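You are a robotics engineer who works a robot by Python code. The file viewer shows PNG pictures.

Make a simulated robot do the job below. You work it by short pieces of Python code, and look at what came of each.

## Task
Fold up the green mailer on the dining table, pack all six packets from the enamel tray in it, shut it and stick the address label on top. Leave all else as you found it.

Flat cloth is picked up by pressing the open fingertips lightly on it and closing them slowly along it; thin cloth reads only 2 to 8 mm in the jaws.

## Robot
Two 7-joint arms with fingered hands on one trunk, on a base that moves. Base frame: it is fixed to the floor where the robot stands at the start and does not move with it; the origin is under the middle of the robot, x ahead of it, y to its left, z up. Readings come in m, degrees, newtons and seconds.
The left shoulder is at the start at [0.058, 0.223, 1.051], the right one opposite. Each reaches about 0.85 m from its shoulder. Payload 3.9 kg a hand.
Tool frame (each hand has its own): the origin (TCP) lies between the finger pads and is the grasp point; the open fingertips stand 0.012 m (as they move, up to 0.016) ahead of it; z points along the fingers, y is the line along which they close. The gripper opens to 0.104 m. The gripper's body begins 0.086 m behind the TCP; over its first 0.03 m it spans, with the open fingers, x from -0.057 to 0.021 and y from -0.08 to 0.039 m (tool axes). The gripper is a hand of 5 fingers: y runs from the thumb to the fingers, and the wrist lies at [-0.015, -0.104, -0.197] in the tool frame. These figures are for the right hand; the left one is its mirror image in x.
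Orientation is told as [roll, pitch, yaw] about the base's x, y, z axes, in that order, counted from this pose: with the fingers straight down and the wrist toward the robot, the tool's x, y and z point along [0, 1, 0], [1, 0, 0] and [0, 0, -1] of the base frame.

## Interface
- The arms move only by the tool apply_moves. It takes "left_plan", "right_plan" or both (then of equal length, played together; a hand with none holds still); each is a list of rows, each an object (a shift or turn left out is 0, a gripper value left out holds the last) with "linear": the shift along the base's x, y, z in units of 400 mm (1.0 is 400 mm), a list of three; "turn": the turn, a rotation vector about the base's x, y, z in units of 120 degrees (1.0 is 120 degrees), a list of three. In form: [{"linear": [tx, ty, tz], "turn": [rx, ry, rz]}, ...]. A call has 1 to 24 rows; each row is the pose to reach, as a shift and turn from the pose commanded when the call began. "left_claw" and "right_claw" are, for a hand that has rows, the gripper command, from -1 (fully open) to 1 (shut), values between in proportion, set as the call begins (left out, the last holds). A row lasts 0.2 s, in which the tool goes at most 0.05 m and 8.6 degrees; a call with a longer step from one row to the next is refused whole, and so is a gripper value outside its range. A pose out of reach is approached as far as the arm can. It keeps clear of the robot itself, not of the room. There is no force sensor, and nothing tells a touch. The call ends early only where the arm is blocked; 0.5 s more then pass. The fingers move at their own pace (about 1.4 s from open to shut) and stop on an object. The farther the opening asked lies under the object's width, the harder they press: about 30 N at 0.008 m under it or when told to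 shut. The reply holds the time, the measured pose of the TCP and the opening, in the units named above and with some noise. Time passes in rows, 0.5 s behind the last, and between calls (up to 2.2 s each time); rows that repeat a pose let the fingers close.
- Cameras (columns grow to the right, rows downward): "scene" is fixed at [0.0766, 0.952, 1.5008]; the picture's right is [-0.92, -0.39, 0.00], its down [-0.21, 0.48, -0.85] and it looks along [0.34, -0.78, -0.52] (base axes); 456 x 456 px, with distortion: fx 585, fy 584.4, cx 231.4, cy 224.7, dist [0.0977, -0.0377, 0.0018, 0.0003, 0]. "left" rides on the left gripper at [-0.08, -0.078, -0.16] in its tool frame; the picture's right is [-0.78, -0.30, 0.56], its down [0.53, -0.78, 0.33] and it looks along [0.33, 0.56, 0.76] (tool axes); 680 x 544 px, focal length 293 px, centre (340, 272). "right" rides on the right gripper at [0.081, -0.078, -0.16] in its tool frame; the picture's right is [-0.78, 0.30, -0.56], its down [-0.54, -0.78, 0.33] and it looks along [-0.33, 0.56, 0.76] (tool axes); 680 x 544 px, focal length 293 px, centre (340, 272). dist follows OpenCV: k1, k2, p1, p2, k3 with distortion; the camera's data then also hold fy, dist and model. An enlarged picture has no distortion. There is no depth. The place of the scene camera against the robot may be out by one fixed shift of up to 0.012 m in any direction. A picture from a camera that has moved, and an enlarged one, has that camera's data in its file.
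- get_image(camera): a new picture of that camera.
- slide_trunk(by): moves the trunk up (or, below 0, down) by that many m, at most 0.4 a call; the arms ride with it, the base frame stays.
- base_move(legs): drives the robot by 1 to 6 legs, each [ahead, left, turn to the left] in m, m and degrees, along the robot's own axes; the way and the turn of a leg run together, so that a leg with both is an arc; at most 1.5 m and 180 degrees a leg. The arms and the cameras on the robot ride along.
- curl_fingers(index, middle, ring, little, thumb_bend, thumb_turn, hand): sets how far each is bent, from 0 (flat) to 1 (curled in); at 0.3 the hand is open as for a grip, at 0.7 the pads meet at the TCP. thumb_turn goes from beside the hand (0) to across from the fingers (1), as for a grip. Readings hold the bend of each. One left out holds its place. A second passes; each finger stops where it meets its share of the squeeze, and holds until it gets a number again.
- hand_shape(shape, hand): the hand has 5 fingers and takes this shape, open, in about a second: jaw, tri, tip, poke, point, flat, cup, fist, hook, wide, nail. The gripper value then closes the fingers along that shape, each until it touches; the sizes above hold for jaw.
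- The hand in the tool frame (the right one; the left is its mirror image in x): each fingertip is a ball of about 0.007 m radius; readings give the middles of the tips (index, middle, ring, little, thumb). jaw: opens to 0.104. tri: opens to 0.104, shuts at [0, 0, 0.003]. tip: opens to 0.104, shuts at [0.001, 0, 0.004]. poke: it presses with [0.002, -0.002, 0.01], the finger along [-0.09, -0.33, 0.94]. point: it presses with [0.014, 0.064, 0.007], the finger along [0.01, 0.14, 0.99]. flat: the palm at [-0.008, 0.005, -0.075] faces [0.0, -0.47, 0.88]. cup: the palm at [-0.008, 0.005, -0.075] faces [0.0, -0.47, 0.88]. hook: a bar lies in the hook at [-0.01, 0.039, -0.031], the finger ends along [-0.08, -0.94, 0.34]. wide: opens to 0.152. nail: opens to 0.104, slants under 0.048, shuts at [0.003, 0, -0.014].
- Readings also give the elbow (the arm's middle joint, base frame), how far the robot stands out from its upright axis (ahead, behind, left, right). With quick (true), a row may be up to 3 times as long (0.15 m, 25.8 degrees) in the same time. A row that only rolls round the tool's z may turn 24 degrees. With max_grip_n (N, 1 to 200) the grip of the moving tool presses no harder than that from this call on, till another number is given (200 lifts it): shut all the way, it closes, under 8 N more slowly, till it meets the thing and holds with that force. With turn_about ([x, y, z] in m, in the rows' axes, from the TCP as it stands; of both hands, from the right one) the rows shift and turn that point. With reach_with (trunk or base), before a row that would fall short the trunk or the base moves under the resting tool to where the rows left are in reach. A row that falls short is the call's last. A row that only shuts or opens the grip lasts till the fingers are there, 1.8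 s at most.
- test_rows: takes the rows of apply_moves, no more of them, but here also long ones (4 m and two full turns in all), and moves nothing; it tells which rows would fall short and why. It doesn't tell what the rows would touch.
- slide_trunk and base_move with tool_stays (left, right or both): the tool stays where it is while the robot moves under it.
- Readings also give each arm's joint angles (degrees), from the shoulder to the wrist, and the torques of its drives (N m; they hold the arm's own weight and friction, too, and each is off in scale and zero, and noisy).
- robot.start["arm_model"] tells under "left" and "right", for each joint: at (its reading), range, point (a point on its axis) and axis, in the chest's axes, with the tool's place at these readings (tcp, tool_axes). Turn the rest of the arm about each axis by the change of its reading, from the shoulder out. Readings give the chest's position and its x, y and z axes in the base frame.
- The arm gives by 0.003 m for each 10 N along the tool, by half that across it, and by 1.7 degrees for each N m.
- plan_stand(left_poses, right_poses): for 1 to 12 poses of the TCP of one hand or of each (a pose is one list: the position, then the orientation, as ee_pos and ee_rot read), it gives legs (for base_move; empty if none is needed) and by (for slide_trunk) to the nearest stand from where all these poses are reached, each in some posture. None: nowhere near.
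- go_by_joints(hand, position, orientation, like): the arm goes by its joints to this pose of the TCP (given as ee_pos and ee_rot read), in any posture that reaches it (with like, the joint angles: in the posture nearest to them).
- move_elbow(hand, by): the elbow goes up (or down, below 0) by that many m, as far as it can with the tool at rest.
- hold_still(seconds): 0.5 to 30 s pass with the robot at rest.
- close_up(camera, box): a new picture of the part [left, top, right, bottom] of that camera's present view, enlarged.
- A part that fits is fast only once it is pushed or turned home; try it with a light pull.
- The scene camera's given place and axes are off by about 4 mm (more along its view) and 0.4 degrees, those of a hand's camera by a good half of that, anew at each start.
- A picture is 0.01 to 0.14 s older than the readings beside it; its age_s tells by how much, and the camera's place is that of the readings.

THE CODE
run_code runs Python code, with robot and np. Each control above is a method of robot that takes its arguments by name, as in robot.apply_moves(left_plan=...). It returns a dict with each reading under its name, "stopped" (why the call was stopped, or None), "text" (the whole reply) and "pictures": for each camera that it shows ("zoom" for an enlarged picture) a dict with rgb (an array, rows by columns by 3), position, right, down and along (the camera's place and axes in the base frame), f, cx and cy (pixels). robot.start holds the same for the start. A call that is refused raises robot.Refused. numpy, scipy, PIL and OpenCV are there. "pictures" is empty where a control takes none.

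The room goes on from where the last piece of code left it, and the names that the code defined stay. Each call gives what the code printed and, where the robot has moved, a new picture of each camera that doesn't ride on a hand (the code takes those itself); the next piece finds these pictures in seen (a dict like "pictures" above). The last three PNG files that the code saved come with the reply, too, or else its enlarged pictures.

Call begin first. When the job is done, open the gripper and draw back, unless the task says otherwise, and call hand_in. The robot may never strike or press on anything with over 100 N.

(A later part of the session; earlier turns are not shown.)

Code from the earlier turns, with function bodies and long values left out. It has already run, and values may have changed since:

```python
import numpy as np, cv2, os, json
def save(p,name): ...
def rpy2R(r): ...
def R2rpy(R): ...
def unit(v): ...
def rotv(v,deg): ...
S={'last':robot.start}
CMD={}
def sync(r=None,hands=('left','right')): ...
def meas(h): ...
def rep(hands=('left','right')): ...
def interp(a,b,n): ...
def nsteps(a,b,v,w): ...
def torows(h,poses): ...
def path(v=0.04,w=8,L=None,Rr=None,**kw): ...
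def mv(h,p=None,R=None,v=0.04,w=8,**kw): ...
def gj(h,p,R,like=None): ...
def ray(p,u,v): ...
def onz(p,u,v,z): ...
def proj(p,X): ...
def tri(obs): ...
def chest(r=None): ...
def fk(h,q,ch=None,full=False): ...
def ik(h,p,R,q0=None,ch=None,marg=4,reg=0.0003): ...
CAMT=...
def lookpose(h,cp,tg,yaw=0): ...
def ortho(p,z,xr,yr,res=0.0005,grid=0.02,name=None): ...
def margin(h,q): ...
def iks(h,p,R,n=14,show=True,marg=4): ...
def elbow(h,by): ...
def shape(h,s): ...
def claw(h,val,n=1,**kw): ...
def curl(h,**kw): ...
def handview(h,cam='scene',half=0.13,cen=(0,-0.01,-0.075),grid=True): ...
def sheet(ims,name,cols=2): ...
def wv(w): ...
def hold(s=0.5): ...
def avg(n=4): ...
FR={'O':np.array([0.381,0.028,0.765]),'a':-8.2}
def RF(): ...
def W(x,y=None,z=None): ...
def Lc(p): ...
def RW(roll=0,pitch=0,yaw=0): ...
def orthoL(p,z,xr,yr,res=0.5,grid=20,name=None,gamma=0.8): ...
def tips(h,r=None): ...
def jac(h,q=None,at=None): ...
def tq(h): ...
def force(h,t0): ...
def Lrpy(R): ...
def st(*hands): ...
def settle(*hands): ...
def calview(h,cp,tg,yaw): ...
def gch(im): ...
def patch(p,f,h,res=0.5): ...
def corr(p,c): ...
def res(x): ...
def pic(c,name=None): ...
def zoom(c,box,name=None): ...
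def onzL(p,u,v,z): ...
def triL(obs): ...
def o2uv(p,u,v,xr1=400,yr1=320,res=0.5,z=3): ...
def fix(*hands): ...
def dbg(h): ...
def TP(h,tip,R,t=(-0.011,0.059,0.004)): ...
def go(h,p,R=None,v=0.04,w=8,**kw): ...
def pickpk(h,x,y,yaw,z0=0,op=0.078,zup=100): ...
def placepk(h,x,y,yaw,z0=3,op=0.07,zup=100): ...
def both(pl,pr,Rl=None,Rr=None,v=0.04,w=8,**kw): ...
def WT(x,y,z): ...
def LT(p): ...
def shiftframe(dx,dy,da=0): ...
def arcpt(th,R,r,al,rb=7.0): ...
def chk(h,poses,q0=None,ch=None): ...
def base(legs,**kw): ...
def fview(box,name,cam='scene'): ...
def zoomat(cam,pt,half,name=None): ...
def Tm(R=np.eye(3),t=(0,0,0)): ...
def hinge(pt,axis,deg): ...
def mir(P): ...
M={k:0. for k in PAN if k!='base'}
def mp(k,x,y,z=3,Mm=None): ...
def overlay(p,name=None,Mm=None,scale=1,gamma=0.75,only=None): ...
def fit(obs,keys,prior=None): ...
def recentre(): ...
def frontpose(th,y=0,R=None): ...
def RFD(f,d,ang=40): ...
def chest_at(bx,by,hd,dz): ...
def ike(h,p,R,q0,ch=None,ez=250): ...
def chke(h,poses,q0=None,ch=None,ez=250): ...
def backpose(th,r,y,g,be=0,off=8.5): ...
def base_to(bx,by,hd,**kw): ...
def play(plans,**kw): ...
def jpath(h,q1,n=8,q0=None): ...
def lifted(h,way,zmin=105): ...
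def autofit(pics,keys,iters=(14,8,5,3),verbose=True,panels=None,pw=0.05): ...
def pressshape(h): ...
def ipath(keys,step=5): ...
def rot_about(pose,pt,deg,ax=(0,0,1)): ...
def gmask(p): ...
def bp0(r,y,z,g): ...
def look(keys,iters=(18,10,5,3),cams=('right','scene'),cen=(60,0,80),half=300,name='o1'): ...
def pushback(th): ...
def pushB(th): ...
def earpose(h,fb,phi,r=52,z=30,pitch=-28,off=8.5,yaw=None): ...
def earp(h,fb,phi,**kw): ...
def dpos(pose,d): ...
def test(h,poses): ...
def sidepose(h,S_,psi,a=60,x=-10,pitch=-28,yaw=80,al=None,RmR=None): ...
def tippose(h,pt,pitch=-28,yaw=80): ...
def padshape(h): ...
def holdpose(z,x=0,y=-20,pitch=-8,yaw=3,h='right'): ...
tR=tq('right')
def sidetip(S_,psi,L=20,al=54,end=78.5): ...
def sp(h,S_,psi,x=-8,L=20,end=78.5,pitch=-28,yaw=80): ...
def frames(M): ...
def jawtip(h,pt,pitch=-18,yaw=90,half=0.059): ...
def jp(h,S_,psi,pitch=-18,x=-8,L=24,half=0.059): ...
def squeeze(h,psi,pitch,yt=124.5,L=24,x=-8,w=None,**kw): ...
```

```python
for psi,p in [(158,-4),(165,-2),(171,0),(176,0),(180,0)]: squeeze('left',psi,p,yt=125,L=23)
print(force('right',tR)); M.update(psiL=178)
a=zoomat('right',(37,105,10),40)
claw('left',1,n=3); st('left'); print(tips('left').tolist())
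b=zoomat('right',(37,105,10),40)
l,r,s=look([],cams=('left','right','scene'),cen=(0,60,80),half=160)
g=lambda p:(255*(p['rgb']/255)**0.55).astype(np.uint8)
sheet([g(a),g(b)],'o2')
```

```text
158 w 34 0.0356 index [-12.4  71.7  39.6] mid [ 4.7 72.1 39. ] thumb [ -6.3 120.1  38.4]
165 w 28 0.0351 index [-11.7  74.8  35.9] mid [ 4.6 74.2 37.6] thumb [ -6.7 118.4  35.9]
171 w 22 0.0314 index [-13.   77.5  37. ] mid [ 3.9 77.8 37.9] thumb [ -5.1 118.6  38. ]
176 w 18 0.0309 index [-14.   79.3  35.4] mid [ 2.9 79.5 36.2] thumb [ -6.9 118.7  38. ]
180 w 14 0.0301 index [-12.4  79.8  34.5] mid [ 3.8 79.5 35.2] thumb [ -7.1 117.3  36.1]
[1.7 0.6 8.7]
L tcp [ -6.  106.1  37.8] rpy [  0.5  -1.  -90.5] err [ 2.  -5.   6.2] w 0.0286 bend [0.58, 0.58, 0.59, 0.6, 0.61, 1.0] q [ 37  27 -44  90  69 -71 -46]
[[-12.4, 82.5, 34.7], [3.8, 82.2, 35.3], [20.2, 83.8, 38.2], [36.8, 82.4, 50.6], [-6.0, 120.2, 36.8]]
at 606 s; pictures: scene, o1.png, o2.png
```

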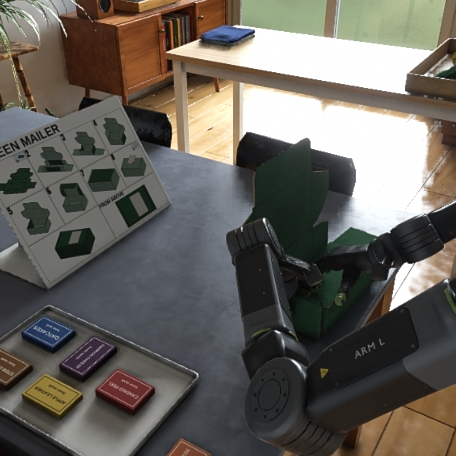

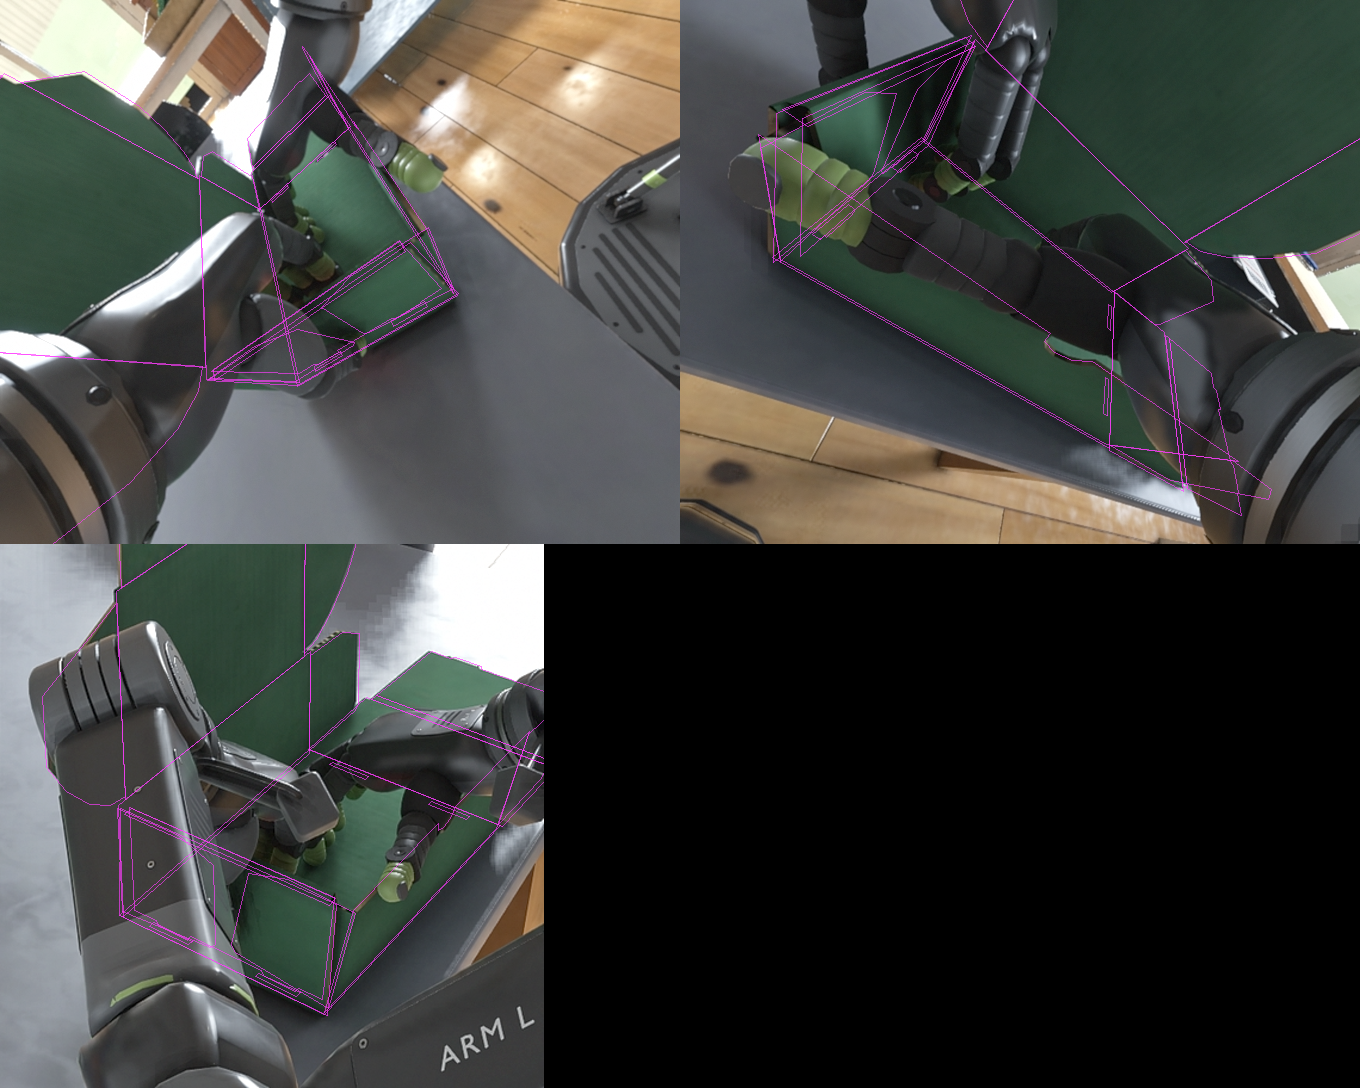

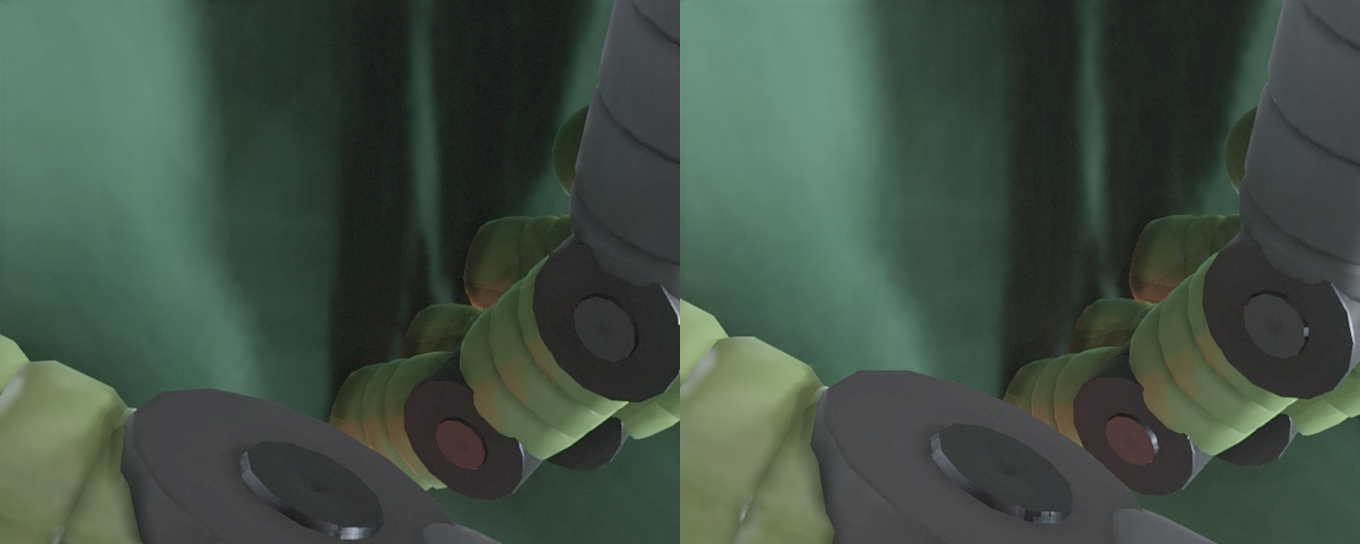

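```python
def showL(h='left'):
    t=tips(h); print('w',S['last'][h+'_width'],'tcp',Lc(meas(h)[0]),'index',t[0],'mid',t[1],'ring',t[2],'thumb',t[4])
go('left',(-8,108,39),RW(0,-1,-90),v=0.004); showL()
go('left',(-8,108,41),RW(0,-8,-90),v=0.004,w=2); showL()
go('left',(-8,109,42),RW(0,-14,-90),v=0.004,w=2); hold(1); showL(); st('left'); print(S['last']['text'][-400:])
```

```text
w 0.0262 tcp [ -6.  106.5  38.8] index [-12.6  84.8  36.3] mid [ 4.6 84.5 36.8] ring [22.1 85.4 41.3] thumb [ -6.8 121.4  38.6]
w 0.0244 tcp [ -7.  105.5  40.2] index [-14.6  84.6  39.4] mid [ 3.8 84.7 39.8] ring [20.8 85.9 43.2] thumb [ -7.4 120.4  37.9]
w 0.0236 tcp [ -6.8 106.8  40.5] index [-14.   85.4  41.5] mid [ 4.  86.  42.2] ring [21.  87.5 45.4] thumb [ -7.5 120.   36.5]
L tcp [ -6.8 106.8  40.5] rpy [  0.  -13.7 -90.3] err [ 1.2 -2.2 -1.5] w 0.0236 bend [0.6, 0.6, 0.61, 0.63, 0.62, 1.0] q [ 31  29 -37  88  80 -65 -57]
7, 107.0, 4.5, -67.6, 79.4]
right_joint torques: [5.76, 2.81, 1.49, 1.15, 0.82, -0.42, 0.04]
right_elbow: [-0.0576, -0.2063, 1.0021]
trunk travel left (down, up): [-0.309, 0.082]
robot x, y, heading: [-0.1278, 0.2321, -22.9]
stands out: [0.51, 0.362, 0.449, 0.437]
chest position: [-0.1497, 0.2411, 1.1947]
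chest axes: [[0.9221, -0.3862, -0.0259], [0.3863, 0.9224, -0.0001], [0.024, -0.0099, 0.9997]]
at 610 s; pictures: scene
```

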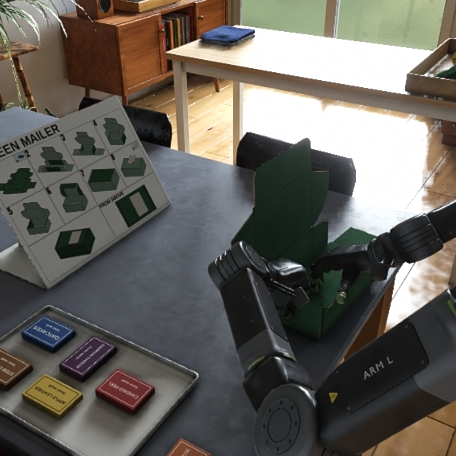

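```python
go('left',(-8,108,39),RW(0,-6,-90),v=0.004,w=2,left_claw=1,max_grip_n=55); hold(1); showL()
claw('left',1,n=5,max_grip_n=55); showL(); st('left')
```

```text
w 0.023 tcp [ -5.3 104.1  40.3] index [-11.5  85.   39.6] mid [ 4.5 83.7 40. ] ring [22.1 85.7 43.6] thumb [ -4.5 118.7  36.4]
w 0.023 tcp [ -5.3 104.1  40.3] index [-11.5  85.   39.6] mid [ 4.5 83.7 40. ] ring [22.1 85.7 43.6] thumb [ -4.5 118.7  36.4]
L tcp [ -5.3 104.1  40.3] rpy [  0.5  -6.7 -90.4] err [ 2.7 -3.9  1.3] w 0.023 bend [0.61, 0.61, 0.62, 0.64, 0.62, 1.0] q [ 35  28 -41  90  74 -68 -50]
at 614 s; pictures: scene
```

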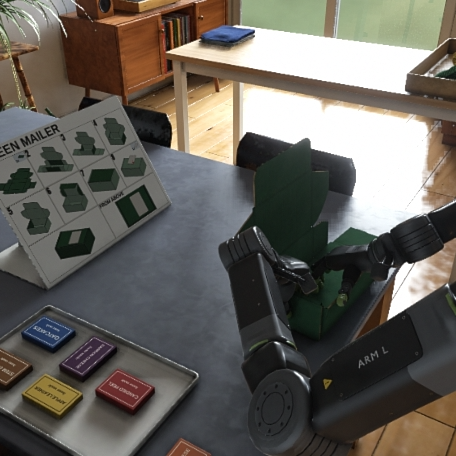

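```python
squeeze('left',155,-6,yt=125,L=32,max_grip_n=200)
squeeze('left',142,-6,yt=126,L=30)
squeeze('left',140,-4,yt=126,L=22)
squeeze('left',140,-2,yt=126,L=14)
squeeze('left',140,0,yt=126,L=9)
for psi,p in [(148,0),(156,2),(162,3),(168,4),(174,4),(180,4)]: squeeze('left',psi,p,yt=125,L=11 if psi<160 else 12)
claw('left',1,n=4); showL(); st()
```

```text
155 w 33 0.0288 index [-12.1  79.   44.6] mid [ 4.2 80.1 46.2] thumb [ -5.6 122.   42.2]
142 w 43 0.0464 index [-11.1  66.2  52.3] mid [ 5.4 66.5 53.9] thumb [ -5.6 128.7  47.8]
140 w 49 0.0488 index [-12.9  60.9  47.9] mid [ 3.2 61.6 48.1] thumb [ -6.6 125.1  43.4]
140 w 54 0.0529 index [-12.3  56.8  43.1] mid [ 5.4 57.  43.7] thumb [ -6.2 126.   41.1]
140 w 57 0.0561 index [-13.4  53.1  38.5] mid [ 3.4 55.1 39.3] thumb [ -6.4 125.9  40.2]
148 w 48 0.049 index [-13.8  61.6  30.4] mid [ 3.1 60.9 30.9] thumb [ -8.  122.7  31.6]
156 w 40 0.0349 index [-10.   75.   26.9] mid [ 5.8 74.  25.6] thumb [ -5.2 120.   29.1]
162 w 34 0.0332 index [-12.   76.6  22.4] mid [ 3.8 76.8 23.9] thumb [ -6.5 122.   26. ]
168 w 28 0.0266 index [-10.6  87.6  19.4] mid [ 6.  86.9 19.5] thumb [ -5.3 117.9  24.7]
174 w 21 0.022 index [-12.8  90.6  19.8] mid [ 4.5 90.5 20.4] thumb [ -5.2 119.2  24.2]
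180 w 14 0.018 index [-12.2  93.8  17.9] mid [ 5.2 93.2 20.3] thumb [ -6.4 117.7  23. ]
w 0.0148 tcp [ -5.6 107.8  22.7] index [-12.2  94.9  18.3] mid [ 4.8 94.3 19.5] ring [21.  95.2 21.9] thumb [ -5.5 117.3  22. ]
L tcp [ -5.6 107.8  22.7] rpy [  0.5   3.6 -90.2] err [ 2.4 -3.   1.1] w 0.0148 bend [0.66, 0.66, 0.66, 0.68, 0.65, 1.0] q [ 38  26 -47  88  65 -72 -44]
R tcp [-32.8 -12.6   7.1] rpy [ 0.3 -9.1  2.4] err [ 2.  -1.7  8.6] w 0.146 bend [0.46, 0.49, 0.44, 0.44, 0.04, 0.0] q [ 50  31 -88 107   4 -68  80]
at 623 s; pictures: scene
```

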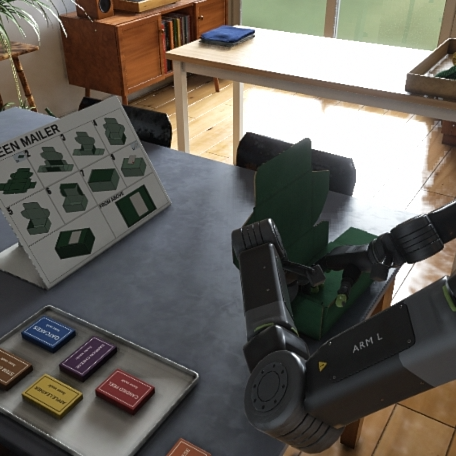

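```python
go('left',(-8,110,22),RW(0,2,-90),v=0.004,left_claw=wv(0.045)); hold(0.7)
go('left',(-8,112,130),RW(0,-5,-90),v=0.015); go('left',(-20,190,150),RW(0,-5,-80))
M.update(SL=90,psiL=180)
l,r,s=look(['x','y','yaw'],cams=('left','right','scene'),cen=(0,60,80),half=160,iters=(8,5,3))
```

```text
{'x': 1.4, 'y': 0.9, 'yaw': 0.3} n 649 med 1.05
at 627 s; pictures: scene, o1.png
```

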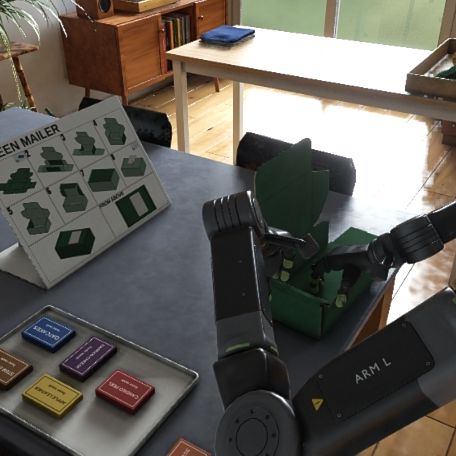

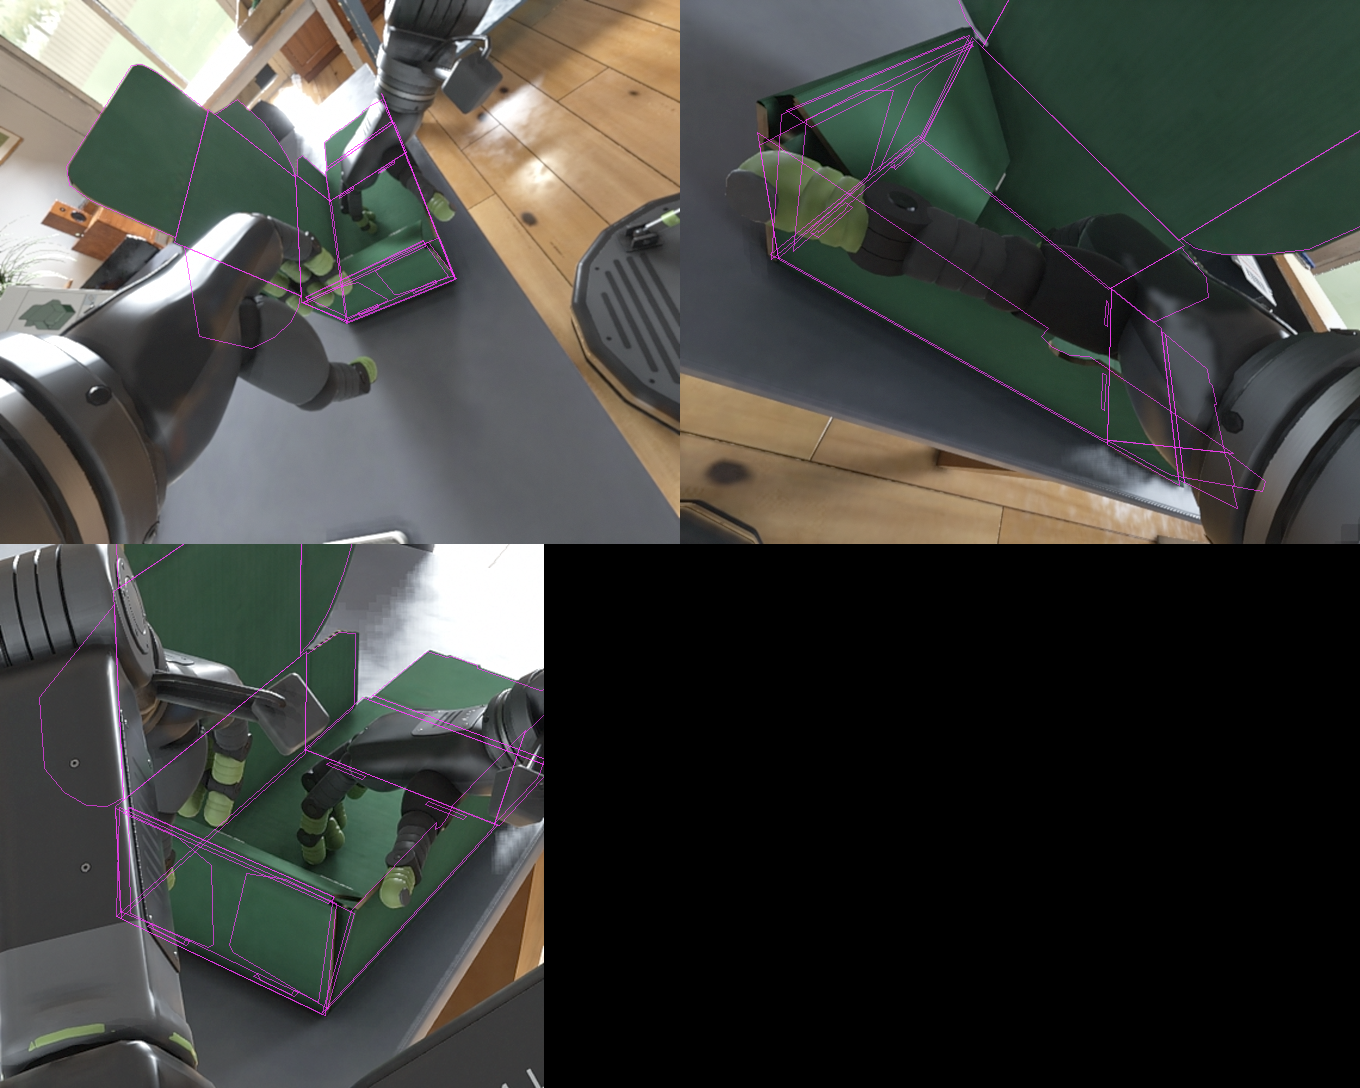

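```python
recentre(); M.update(SL=85,psiL=135)
mv('right',*holdpose(30,x=2),v=0.008); go('right',(-45,-40,150),RW(0,-3,10),v=0.02); shape('right','jaw'); claw('right',-1,n=4)
def lookB(h,cp,tg,yaw): return lookpose(h,W(cp),W(tg),yaw+FR['a'])
for yaw in (70,90,110):
    p,R=lookB('right',(-30,-230,150),(0,100,20),yaw); tp=Lc(p+np.array(S['last']['right_fingertips'])@R.T)
    print(yaw,Lc(p),Lrpy(R),tp.round().tolist(),Lc(p+R@[-0.015,-0.104,-0.197]),ik('right',p,R))
```

```text
frame in table coords [-84.3 -14.7   0. ] -5.7331245563607425
70 [  1.5 -65.6  48.9] [ 12.5 -33.8  94.5] [[-9.0, -18.0, 79.0], [7.0, -12.0, 76.0], [24.0, -11.0, 77.0], [44.0, -20.0, 88.0], [5.0, -115.0, 14.0]] [  73.8 -252.   148.3] (array([  66.5012,    7.1844, -119.773 ,    7.3405,    1.6476,  100.8815,   65.225 ]), np.float64(0.0030770541877984136))
90 [  8.5 -64.6  53. ] [ -1.  -30.5 106.4] [[-11.0, -18.0, 79.0], [4.0, -11.0, 79.0], [21.0, -8.0, 84.0], [38.0, -15.0, 98.0], [23.0, -114.0, 21.0]] [  73.3 -243.4  170. ] (array([  71.701 ,   13.9072, -116.7735,   24.4625,   -5.2227,   90.8602,   55.5568]), np.float64(1.0498882525762073e-05))
110 [ 14.2 -63.1  58.2] [-12.4 -25.5 116.2] [[-14.0, -18.0, 79.0], [1.0, -10.0, 82.0], [16.0, -6.0, 89.0], [30.0, -11.0, 107.0], [38.0, -112.0, 30.0]] [  68.2 -235.   190. ] (array([  76.0479,   18.7725, -117.4839,   37.2986,   -8.2319,   82.0677,   46.6317]), np.float64(5.8594923043267925e-06))
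at 633 s; pictures: scene
```

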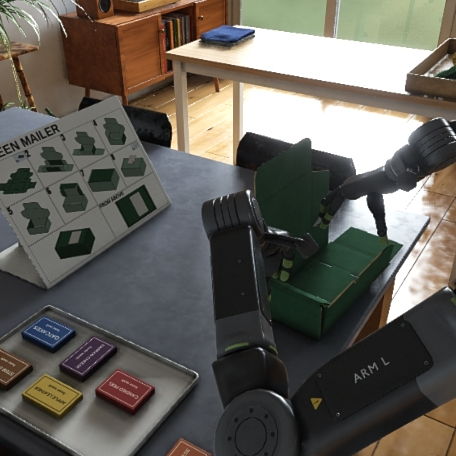

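```python
claw('right',0.9,n=6)
Rv=RF()@rotv([0,1,0],12)@rpy2R([0,-18,85]); pv=W(5,-95,50)
print(Lc(pv+Rv@CAMT['right'][0]),Lc(pv+Rv@[-0.015,-0.104,-0.197]),ik('right',pv,Rv))
way=[(W(-20,-90,140),RW(0,-8,50)),(pv+[0,0,0.07],Rv),(pv,Rv)]
test('right',way); path(Rr=way,v=0.025); st('right')
r=pic('right'); z=zoomat('right',(0,95,25),70)
sheet([overlay(r),g(z)],'o1')
```

```text
[ -57.8 -211.1  194.3] [  38.3 -255.5  201.6] (array([ 56.8712,  28.2957, -63.4834,  52.6396, 117.4149, -76.8343, -80.5458]), np.float64(2.0209480732827236e-05))
every row is in reach
R tcp [  5.6 -95.9  53.3] rpy [ 12.9 -16.6  81.3] err [ 0.6 -0.9  3.3] w 0.0049 bend [0.68, 0.68, 0.68, 0.68, 0.69, 1.0] q [ 62  30 -75  54 127 -73 -82]
at 639 s; pictures: scene, o1.png
```

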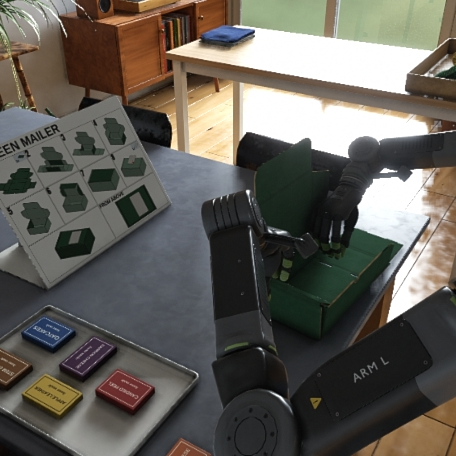

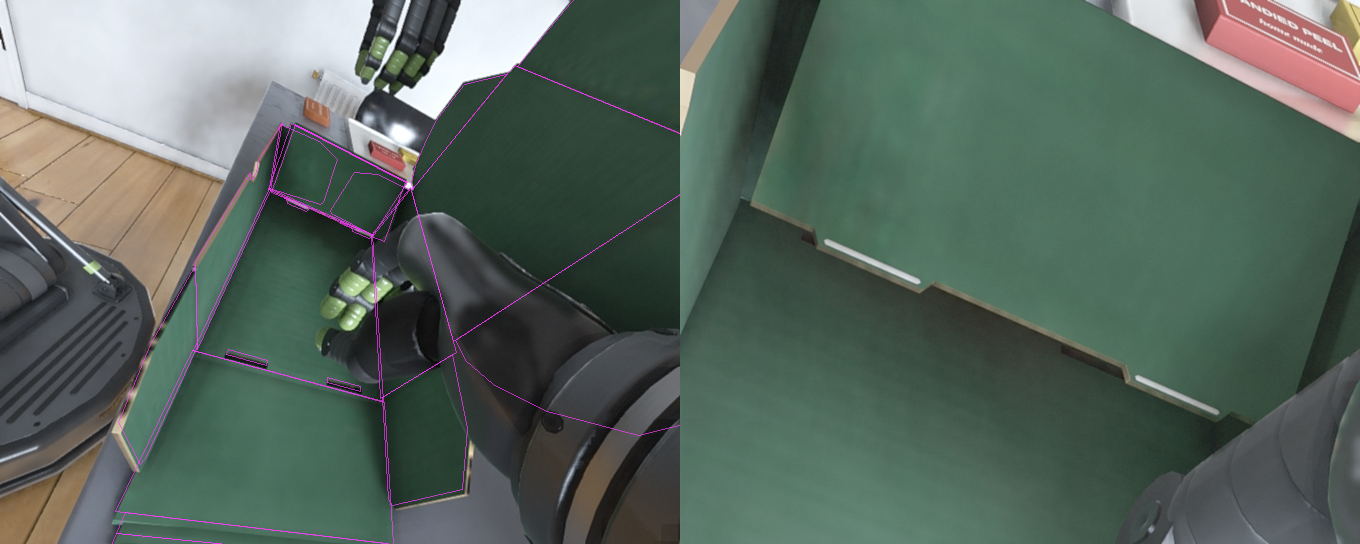

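```python
def squeeze(h,psi,pitch,yt=124.5,L=24,x=-8,w=None,S_=89.5,dz=0,**kw):
    s,z=sidetip(S_,psi,L,0); wc=(yt-s)/np.cos(np.radians(pitch)) if w is None else w+14
    play({h:interp(CMD[h],dpos(jp(h,S_,psi,pitch,x,L,half=wc/2000),(0,0,dz)),nsteps(CMD[h],dpos(jp(h,S_,psi,pitch,x,L,half=wc/2000),(0,0,dz)),0.015,6))},**{h+'_claw':wv((wc-14)/1000)},**kw)
    t=tips(h); print(psi,'w',round(wc-14),S['last'][h+'_width'],'index',t[0],'mid',t[1],'thumb',t[4])
claw('left',wv(0.066),n=2)
mv('left',*dpos(jp('left',87,128,0,-8,12,half=0.04),(0,0,75)),v=0.02)
squeeze('left',128,0,w=66,L=12,S_=87,dz=5)
for psi,p in [(138,0),(146,0),(154,2),(161,3),(167,4)]: squeeze('left',psi,p,yt=126,L=11)
ims=[g(zoomat('right',(0,100,15),50))]
for psi,p in [(174,4),(180,4)]: squeeze('left',psi,p,yt=126,L=11)
claw('left',1,n=4); showL()
ims+=[g(zoomat('right',(0,100,15),50)),g(zoomat('right',(-38,104,5),26)),overlay(pic('right'))]
sheet(ims,'o1')
```

```text
128 w 66 0.0648 index [-14.5  49.9  59.1] mid [ 2.7 49.6 59.6] thumb [ -9.  130.4  59.3]
138 w 57 0.0575 index [-13.1  55.2  41.6] mid [ 4.3 53.9 42.4] thumb [ -6.7 125.6  42.3]
146 w 51 0.0483 index [-13.5  61.8  34. ] mid [ 2.9 59.3 33.8] thumb [ -7.8 119.8  35.9]
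154 w 43 0.0418 index [-12.3  67.2  28.3] mid [ 4.4 64.2 28.5] thumb [ -6.  121.3  31.1]
161 w 36 0.0349 index [-13.7  76.5  25.2] mid [ 3.3 73.2 25.3] thumb [ -8.8 118.5  28.3]
167 w 30 0.0252 index [-13.   86.3  22.3] mid [ 2.9 82.5 22.4] thumb [ -8.5 112.4  25.8]
174 w 22 0.0193 index [-12.2  92.7  19.3] mid [ 4.4 90.3 18.8] thumb [ -5.7 119.7  21.6]
180 w 15 0.0166 index [-11.6  99.   17.4] mid [ 5.6 96.6 16.8] thumb [ -5.5 120.2  21.1]
w 0.0101 tcp [ -7.4 109.4  20. ] index [-8.5 98.7 15.9] mid [ 4.8 98.4 16.3] ring [19.2 98.4 20.4] thumb [ -5.9 116.1  19.4]
at 650 s; pictures: scene, o1.png
```

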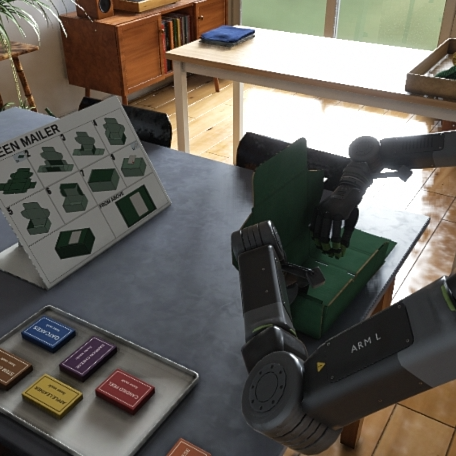

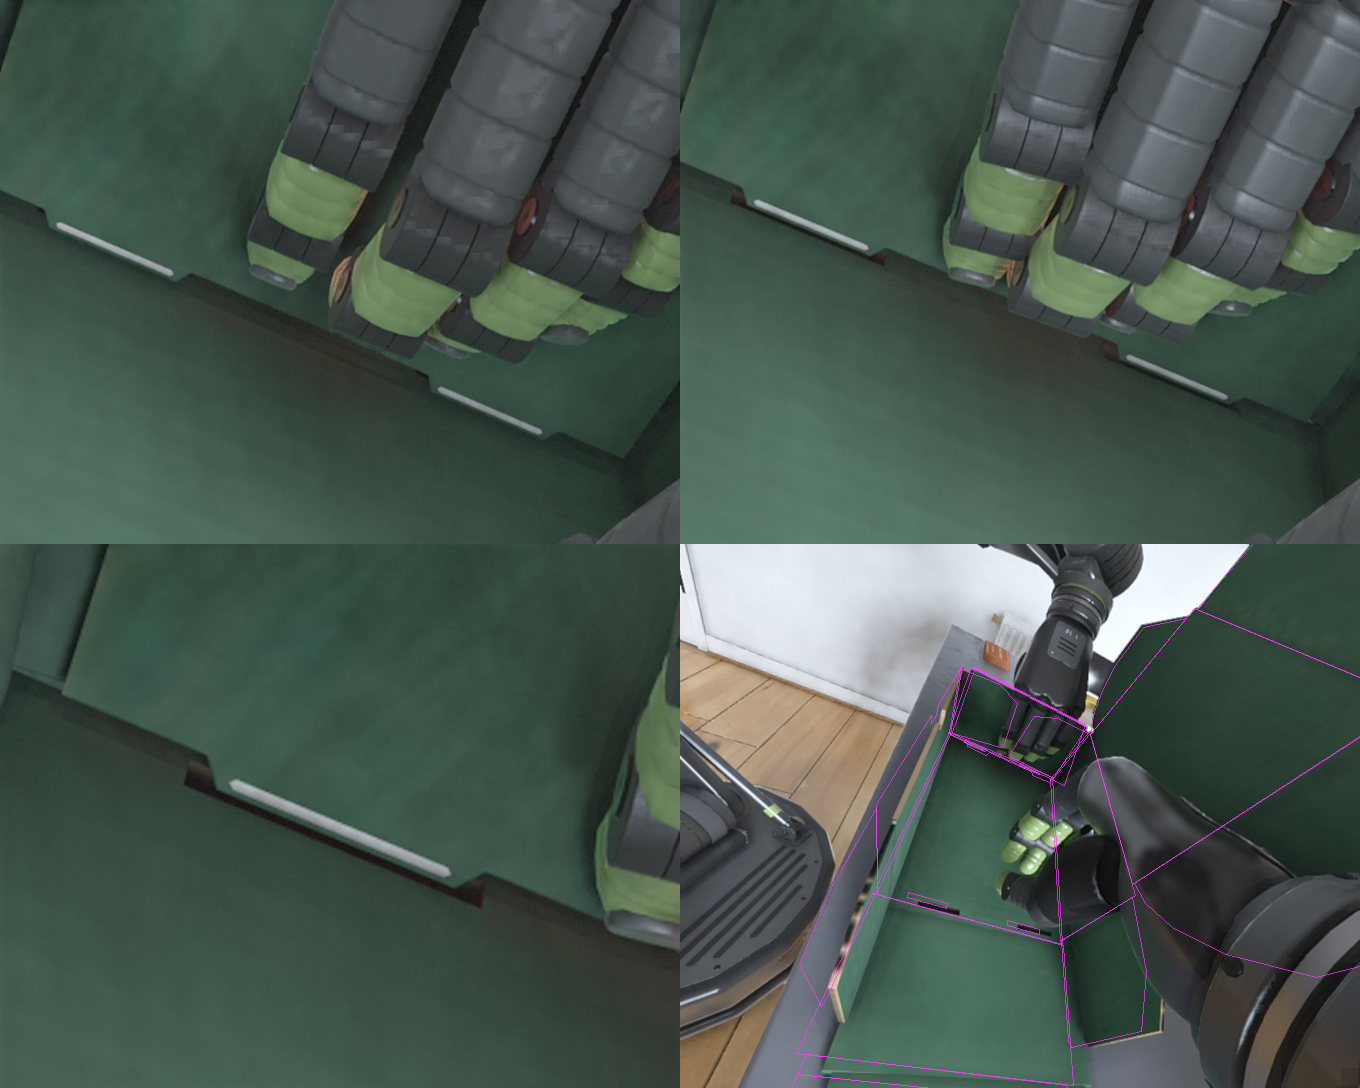

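```python
p,R=CMD['left']; tL=tq('left')
mv('left',p+[0,0,-0.004],RW(0,9,-90),v=0.002,w=2); showL(); print(force('left',tL)); ims=[g(zoomat('right',(-38,104,5),26))]
mv('left',p+[0,0,-0.009],RW(0,14,-90),v=0.002,w=2); showL(); print(force('left',tL)); ims+=[g(zoomat('right',(-38,104,5),26)),g(zoomat('right',(38,104,5),26)),g(zoomat('right',(-55,104,75),30))]
sheet(ims,'o1')
```

```text
w 0.009 tcp [ -4.4 108.8  20. ] index [-12.3  99.5  15.1] mid [ 5.8 99.3 16.7] ring [22.4 98.9 19.1] thumb [ -5.9 117.9  20.3]
[3.3 1.8 9.8]
w 0.0092 tcp [ -3.2 109.   21.1] index [-11.2 100.7  15.6] mid [  6.2 100.5  17.4] ring [ 23.2 101.2  19.8] thumb [ -5.2 118.1  21.8]
[ 1.6  1.6 15.2]
at 652 s; pictures: scene, o1.png
```

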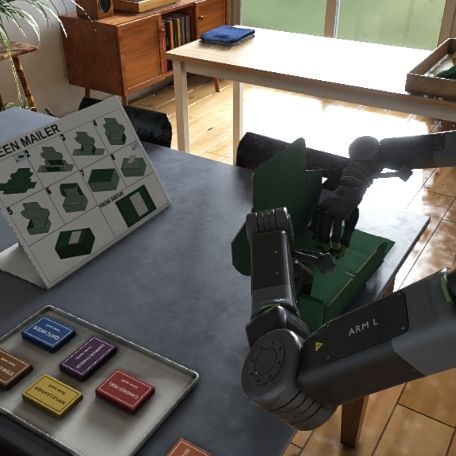

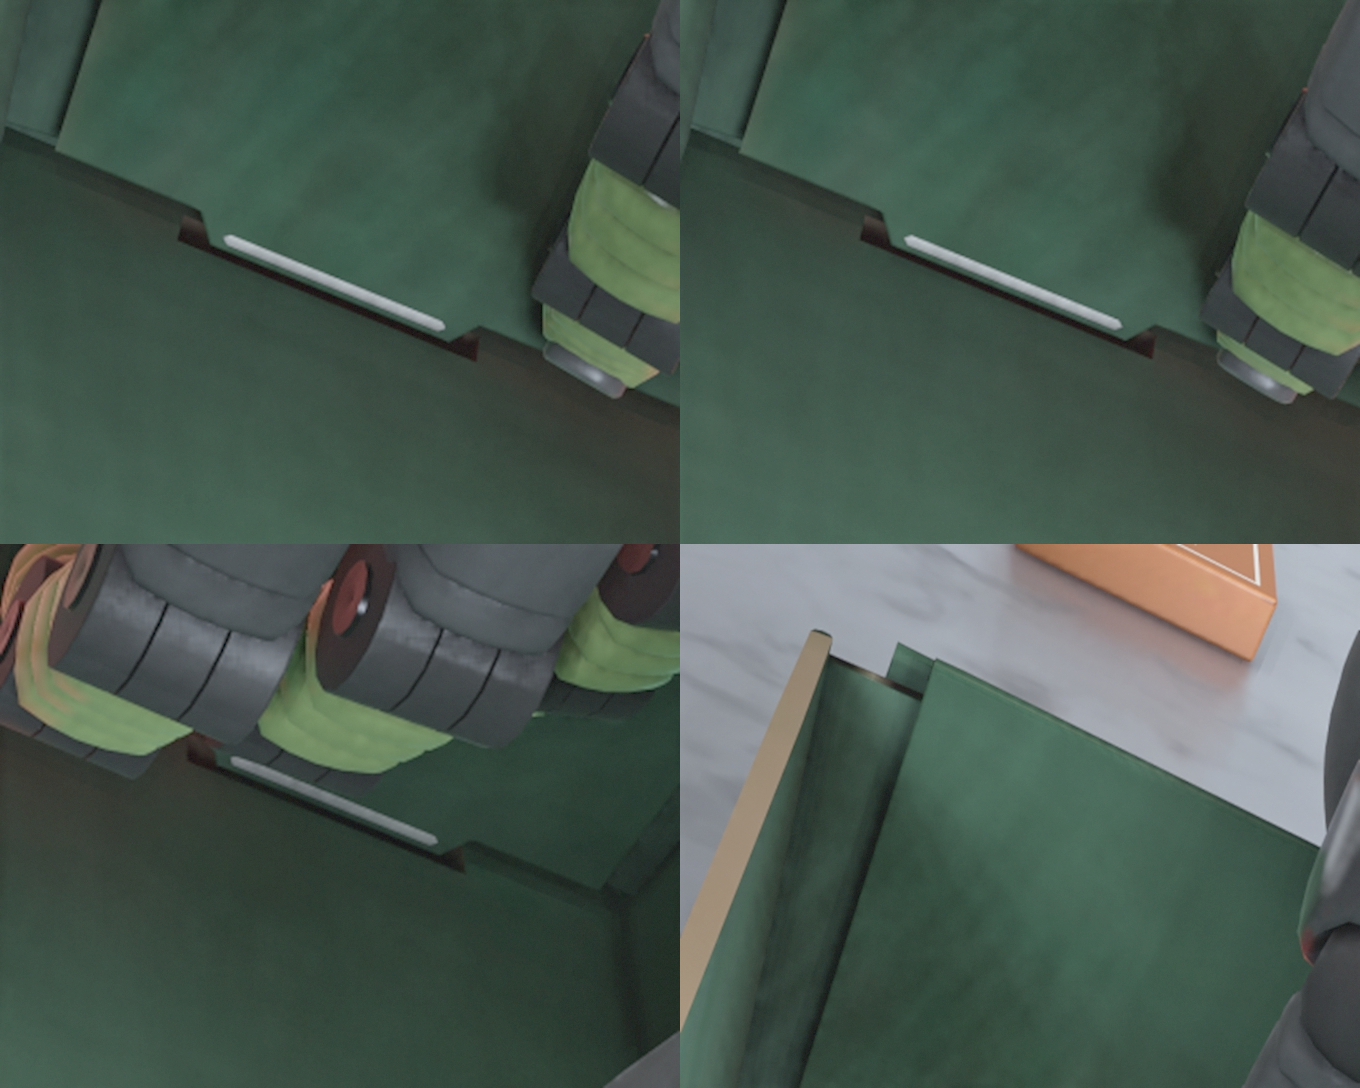

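```python
ims=[]
mv('left',p+[0,0,-0.004],RW(0,6,-90),v=0.002,w=3,left_claw=1,max_grip_n=12); hold(0.5); showL(); ims+=[g(zoomat('right',(-38,104,5),26))]
claw('left',wv(0.016),n=3); showL(); ims+=[g(zoomat('right',(-38,104,5),26))]
claw('left',wv(0.024),n=3); showL(); ims+=[g(zoomat('right',(-38,104,5),26)),g(zoomat('right',(0,104,40),70))]
sheet(ims,'o1')
```

```text
w 0.0123 tcp [ -4.9 109.6  20.4] index [-10.6  98.7  17.1] mid [ 6.2 98.9 16.9] ring [ 22.1 100.5  20.1] thumb [ -6.5 119.4  19.9]
w 0.015 tcp [ -5.8 109.7  17.9] index [-11.1  97.4  13. ] mid [ 4.7 96.9 15.1] ring [22.4 98.6 17.2] thumb [ -6.4 121.3  16.9]
w 0.0217 tcp [ -5.8 109.8  17.9] index [-10.8  93.   13.4] mid [ 5.5 94.6 14.9] ring [22.  94.4 16.6] thumb [ -6.6 124.9  17.5]
at 656 s; pictures: scene, o1.png
```

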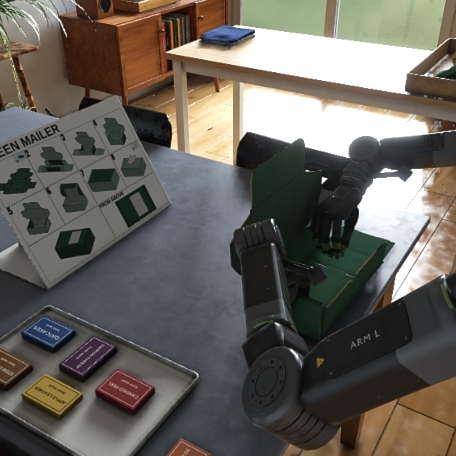

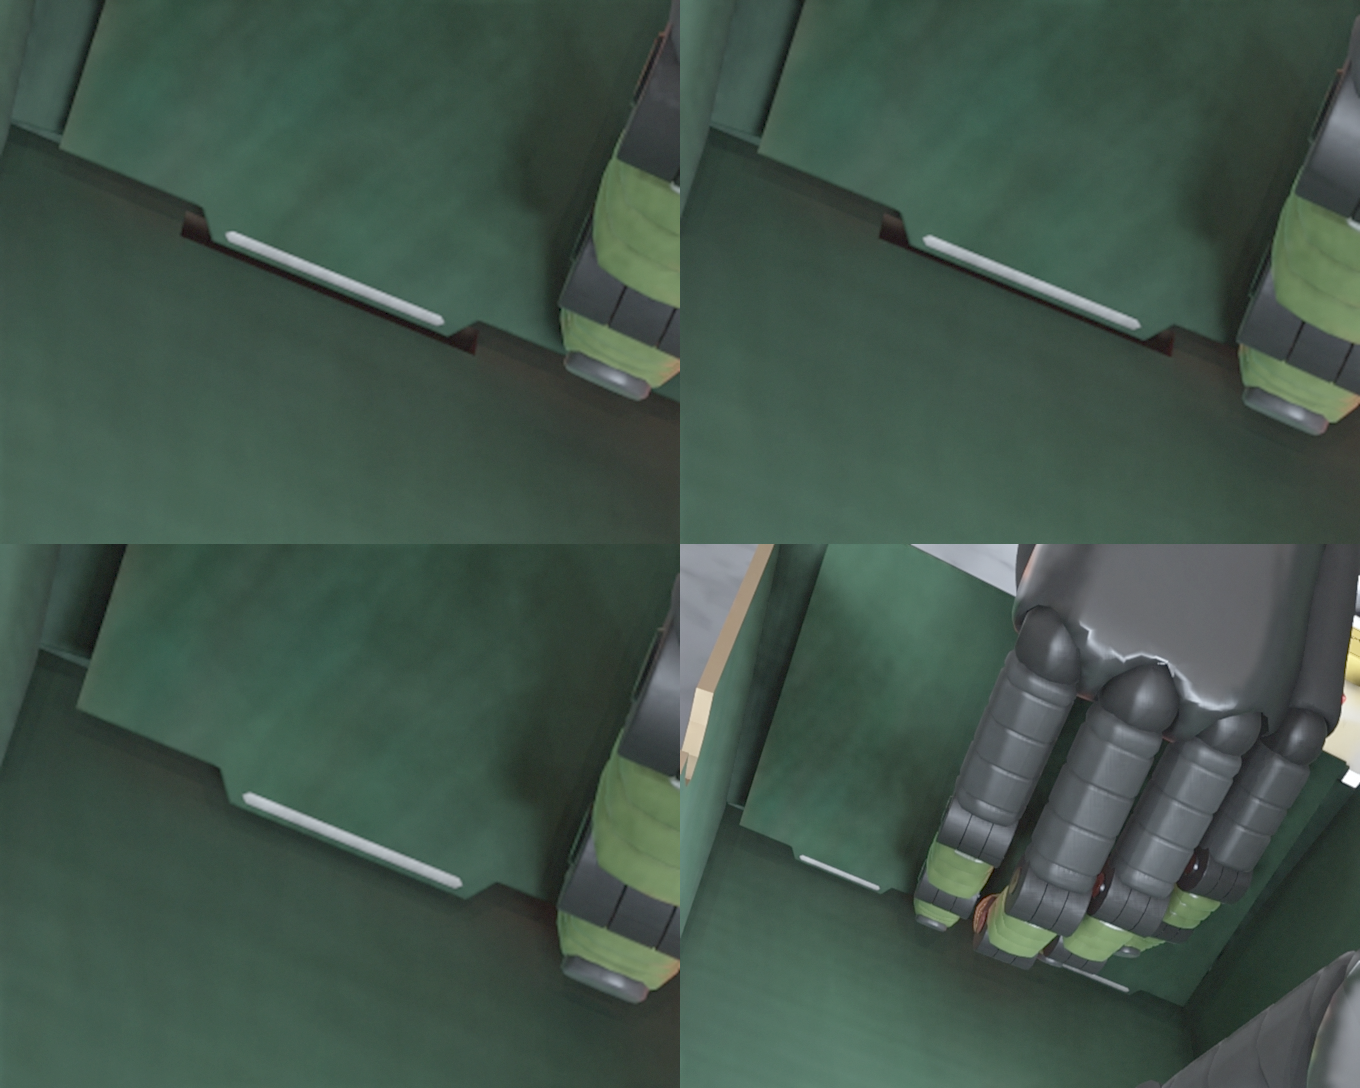

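```python
r=pic('right','r'); M.update(SL=89,psiL=174)
autofit([r,pic('left'),zoomat('scene',(0,0,80),250)],['x','y','yaw','F','B'],iters=(14,8,5,3))
overlay(r,'o1',scale=2); l=pic('left'); overlay(l,'o2',scale=1.5);
```

```text
{'x': 5.0, 'y': 4.7, 'yaw': 2.7, 'F': 84.9, 'B': 86.4} n 625 med 0.8
at 656 s; pictures: r.png, o1.png, o2.png
```

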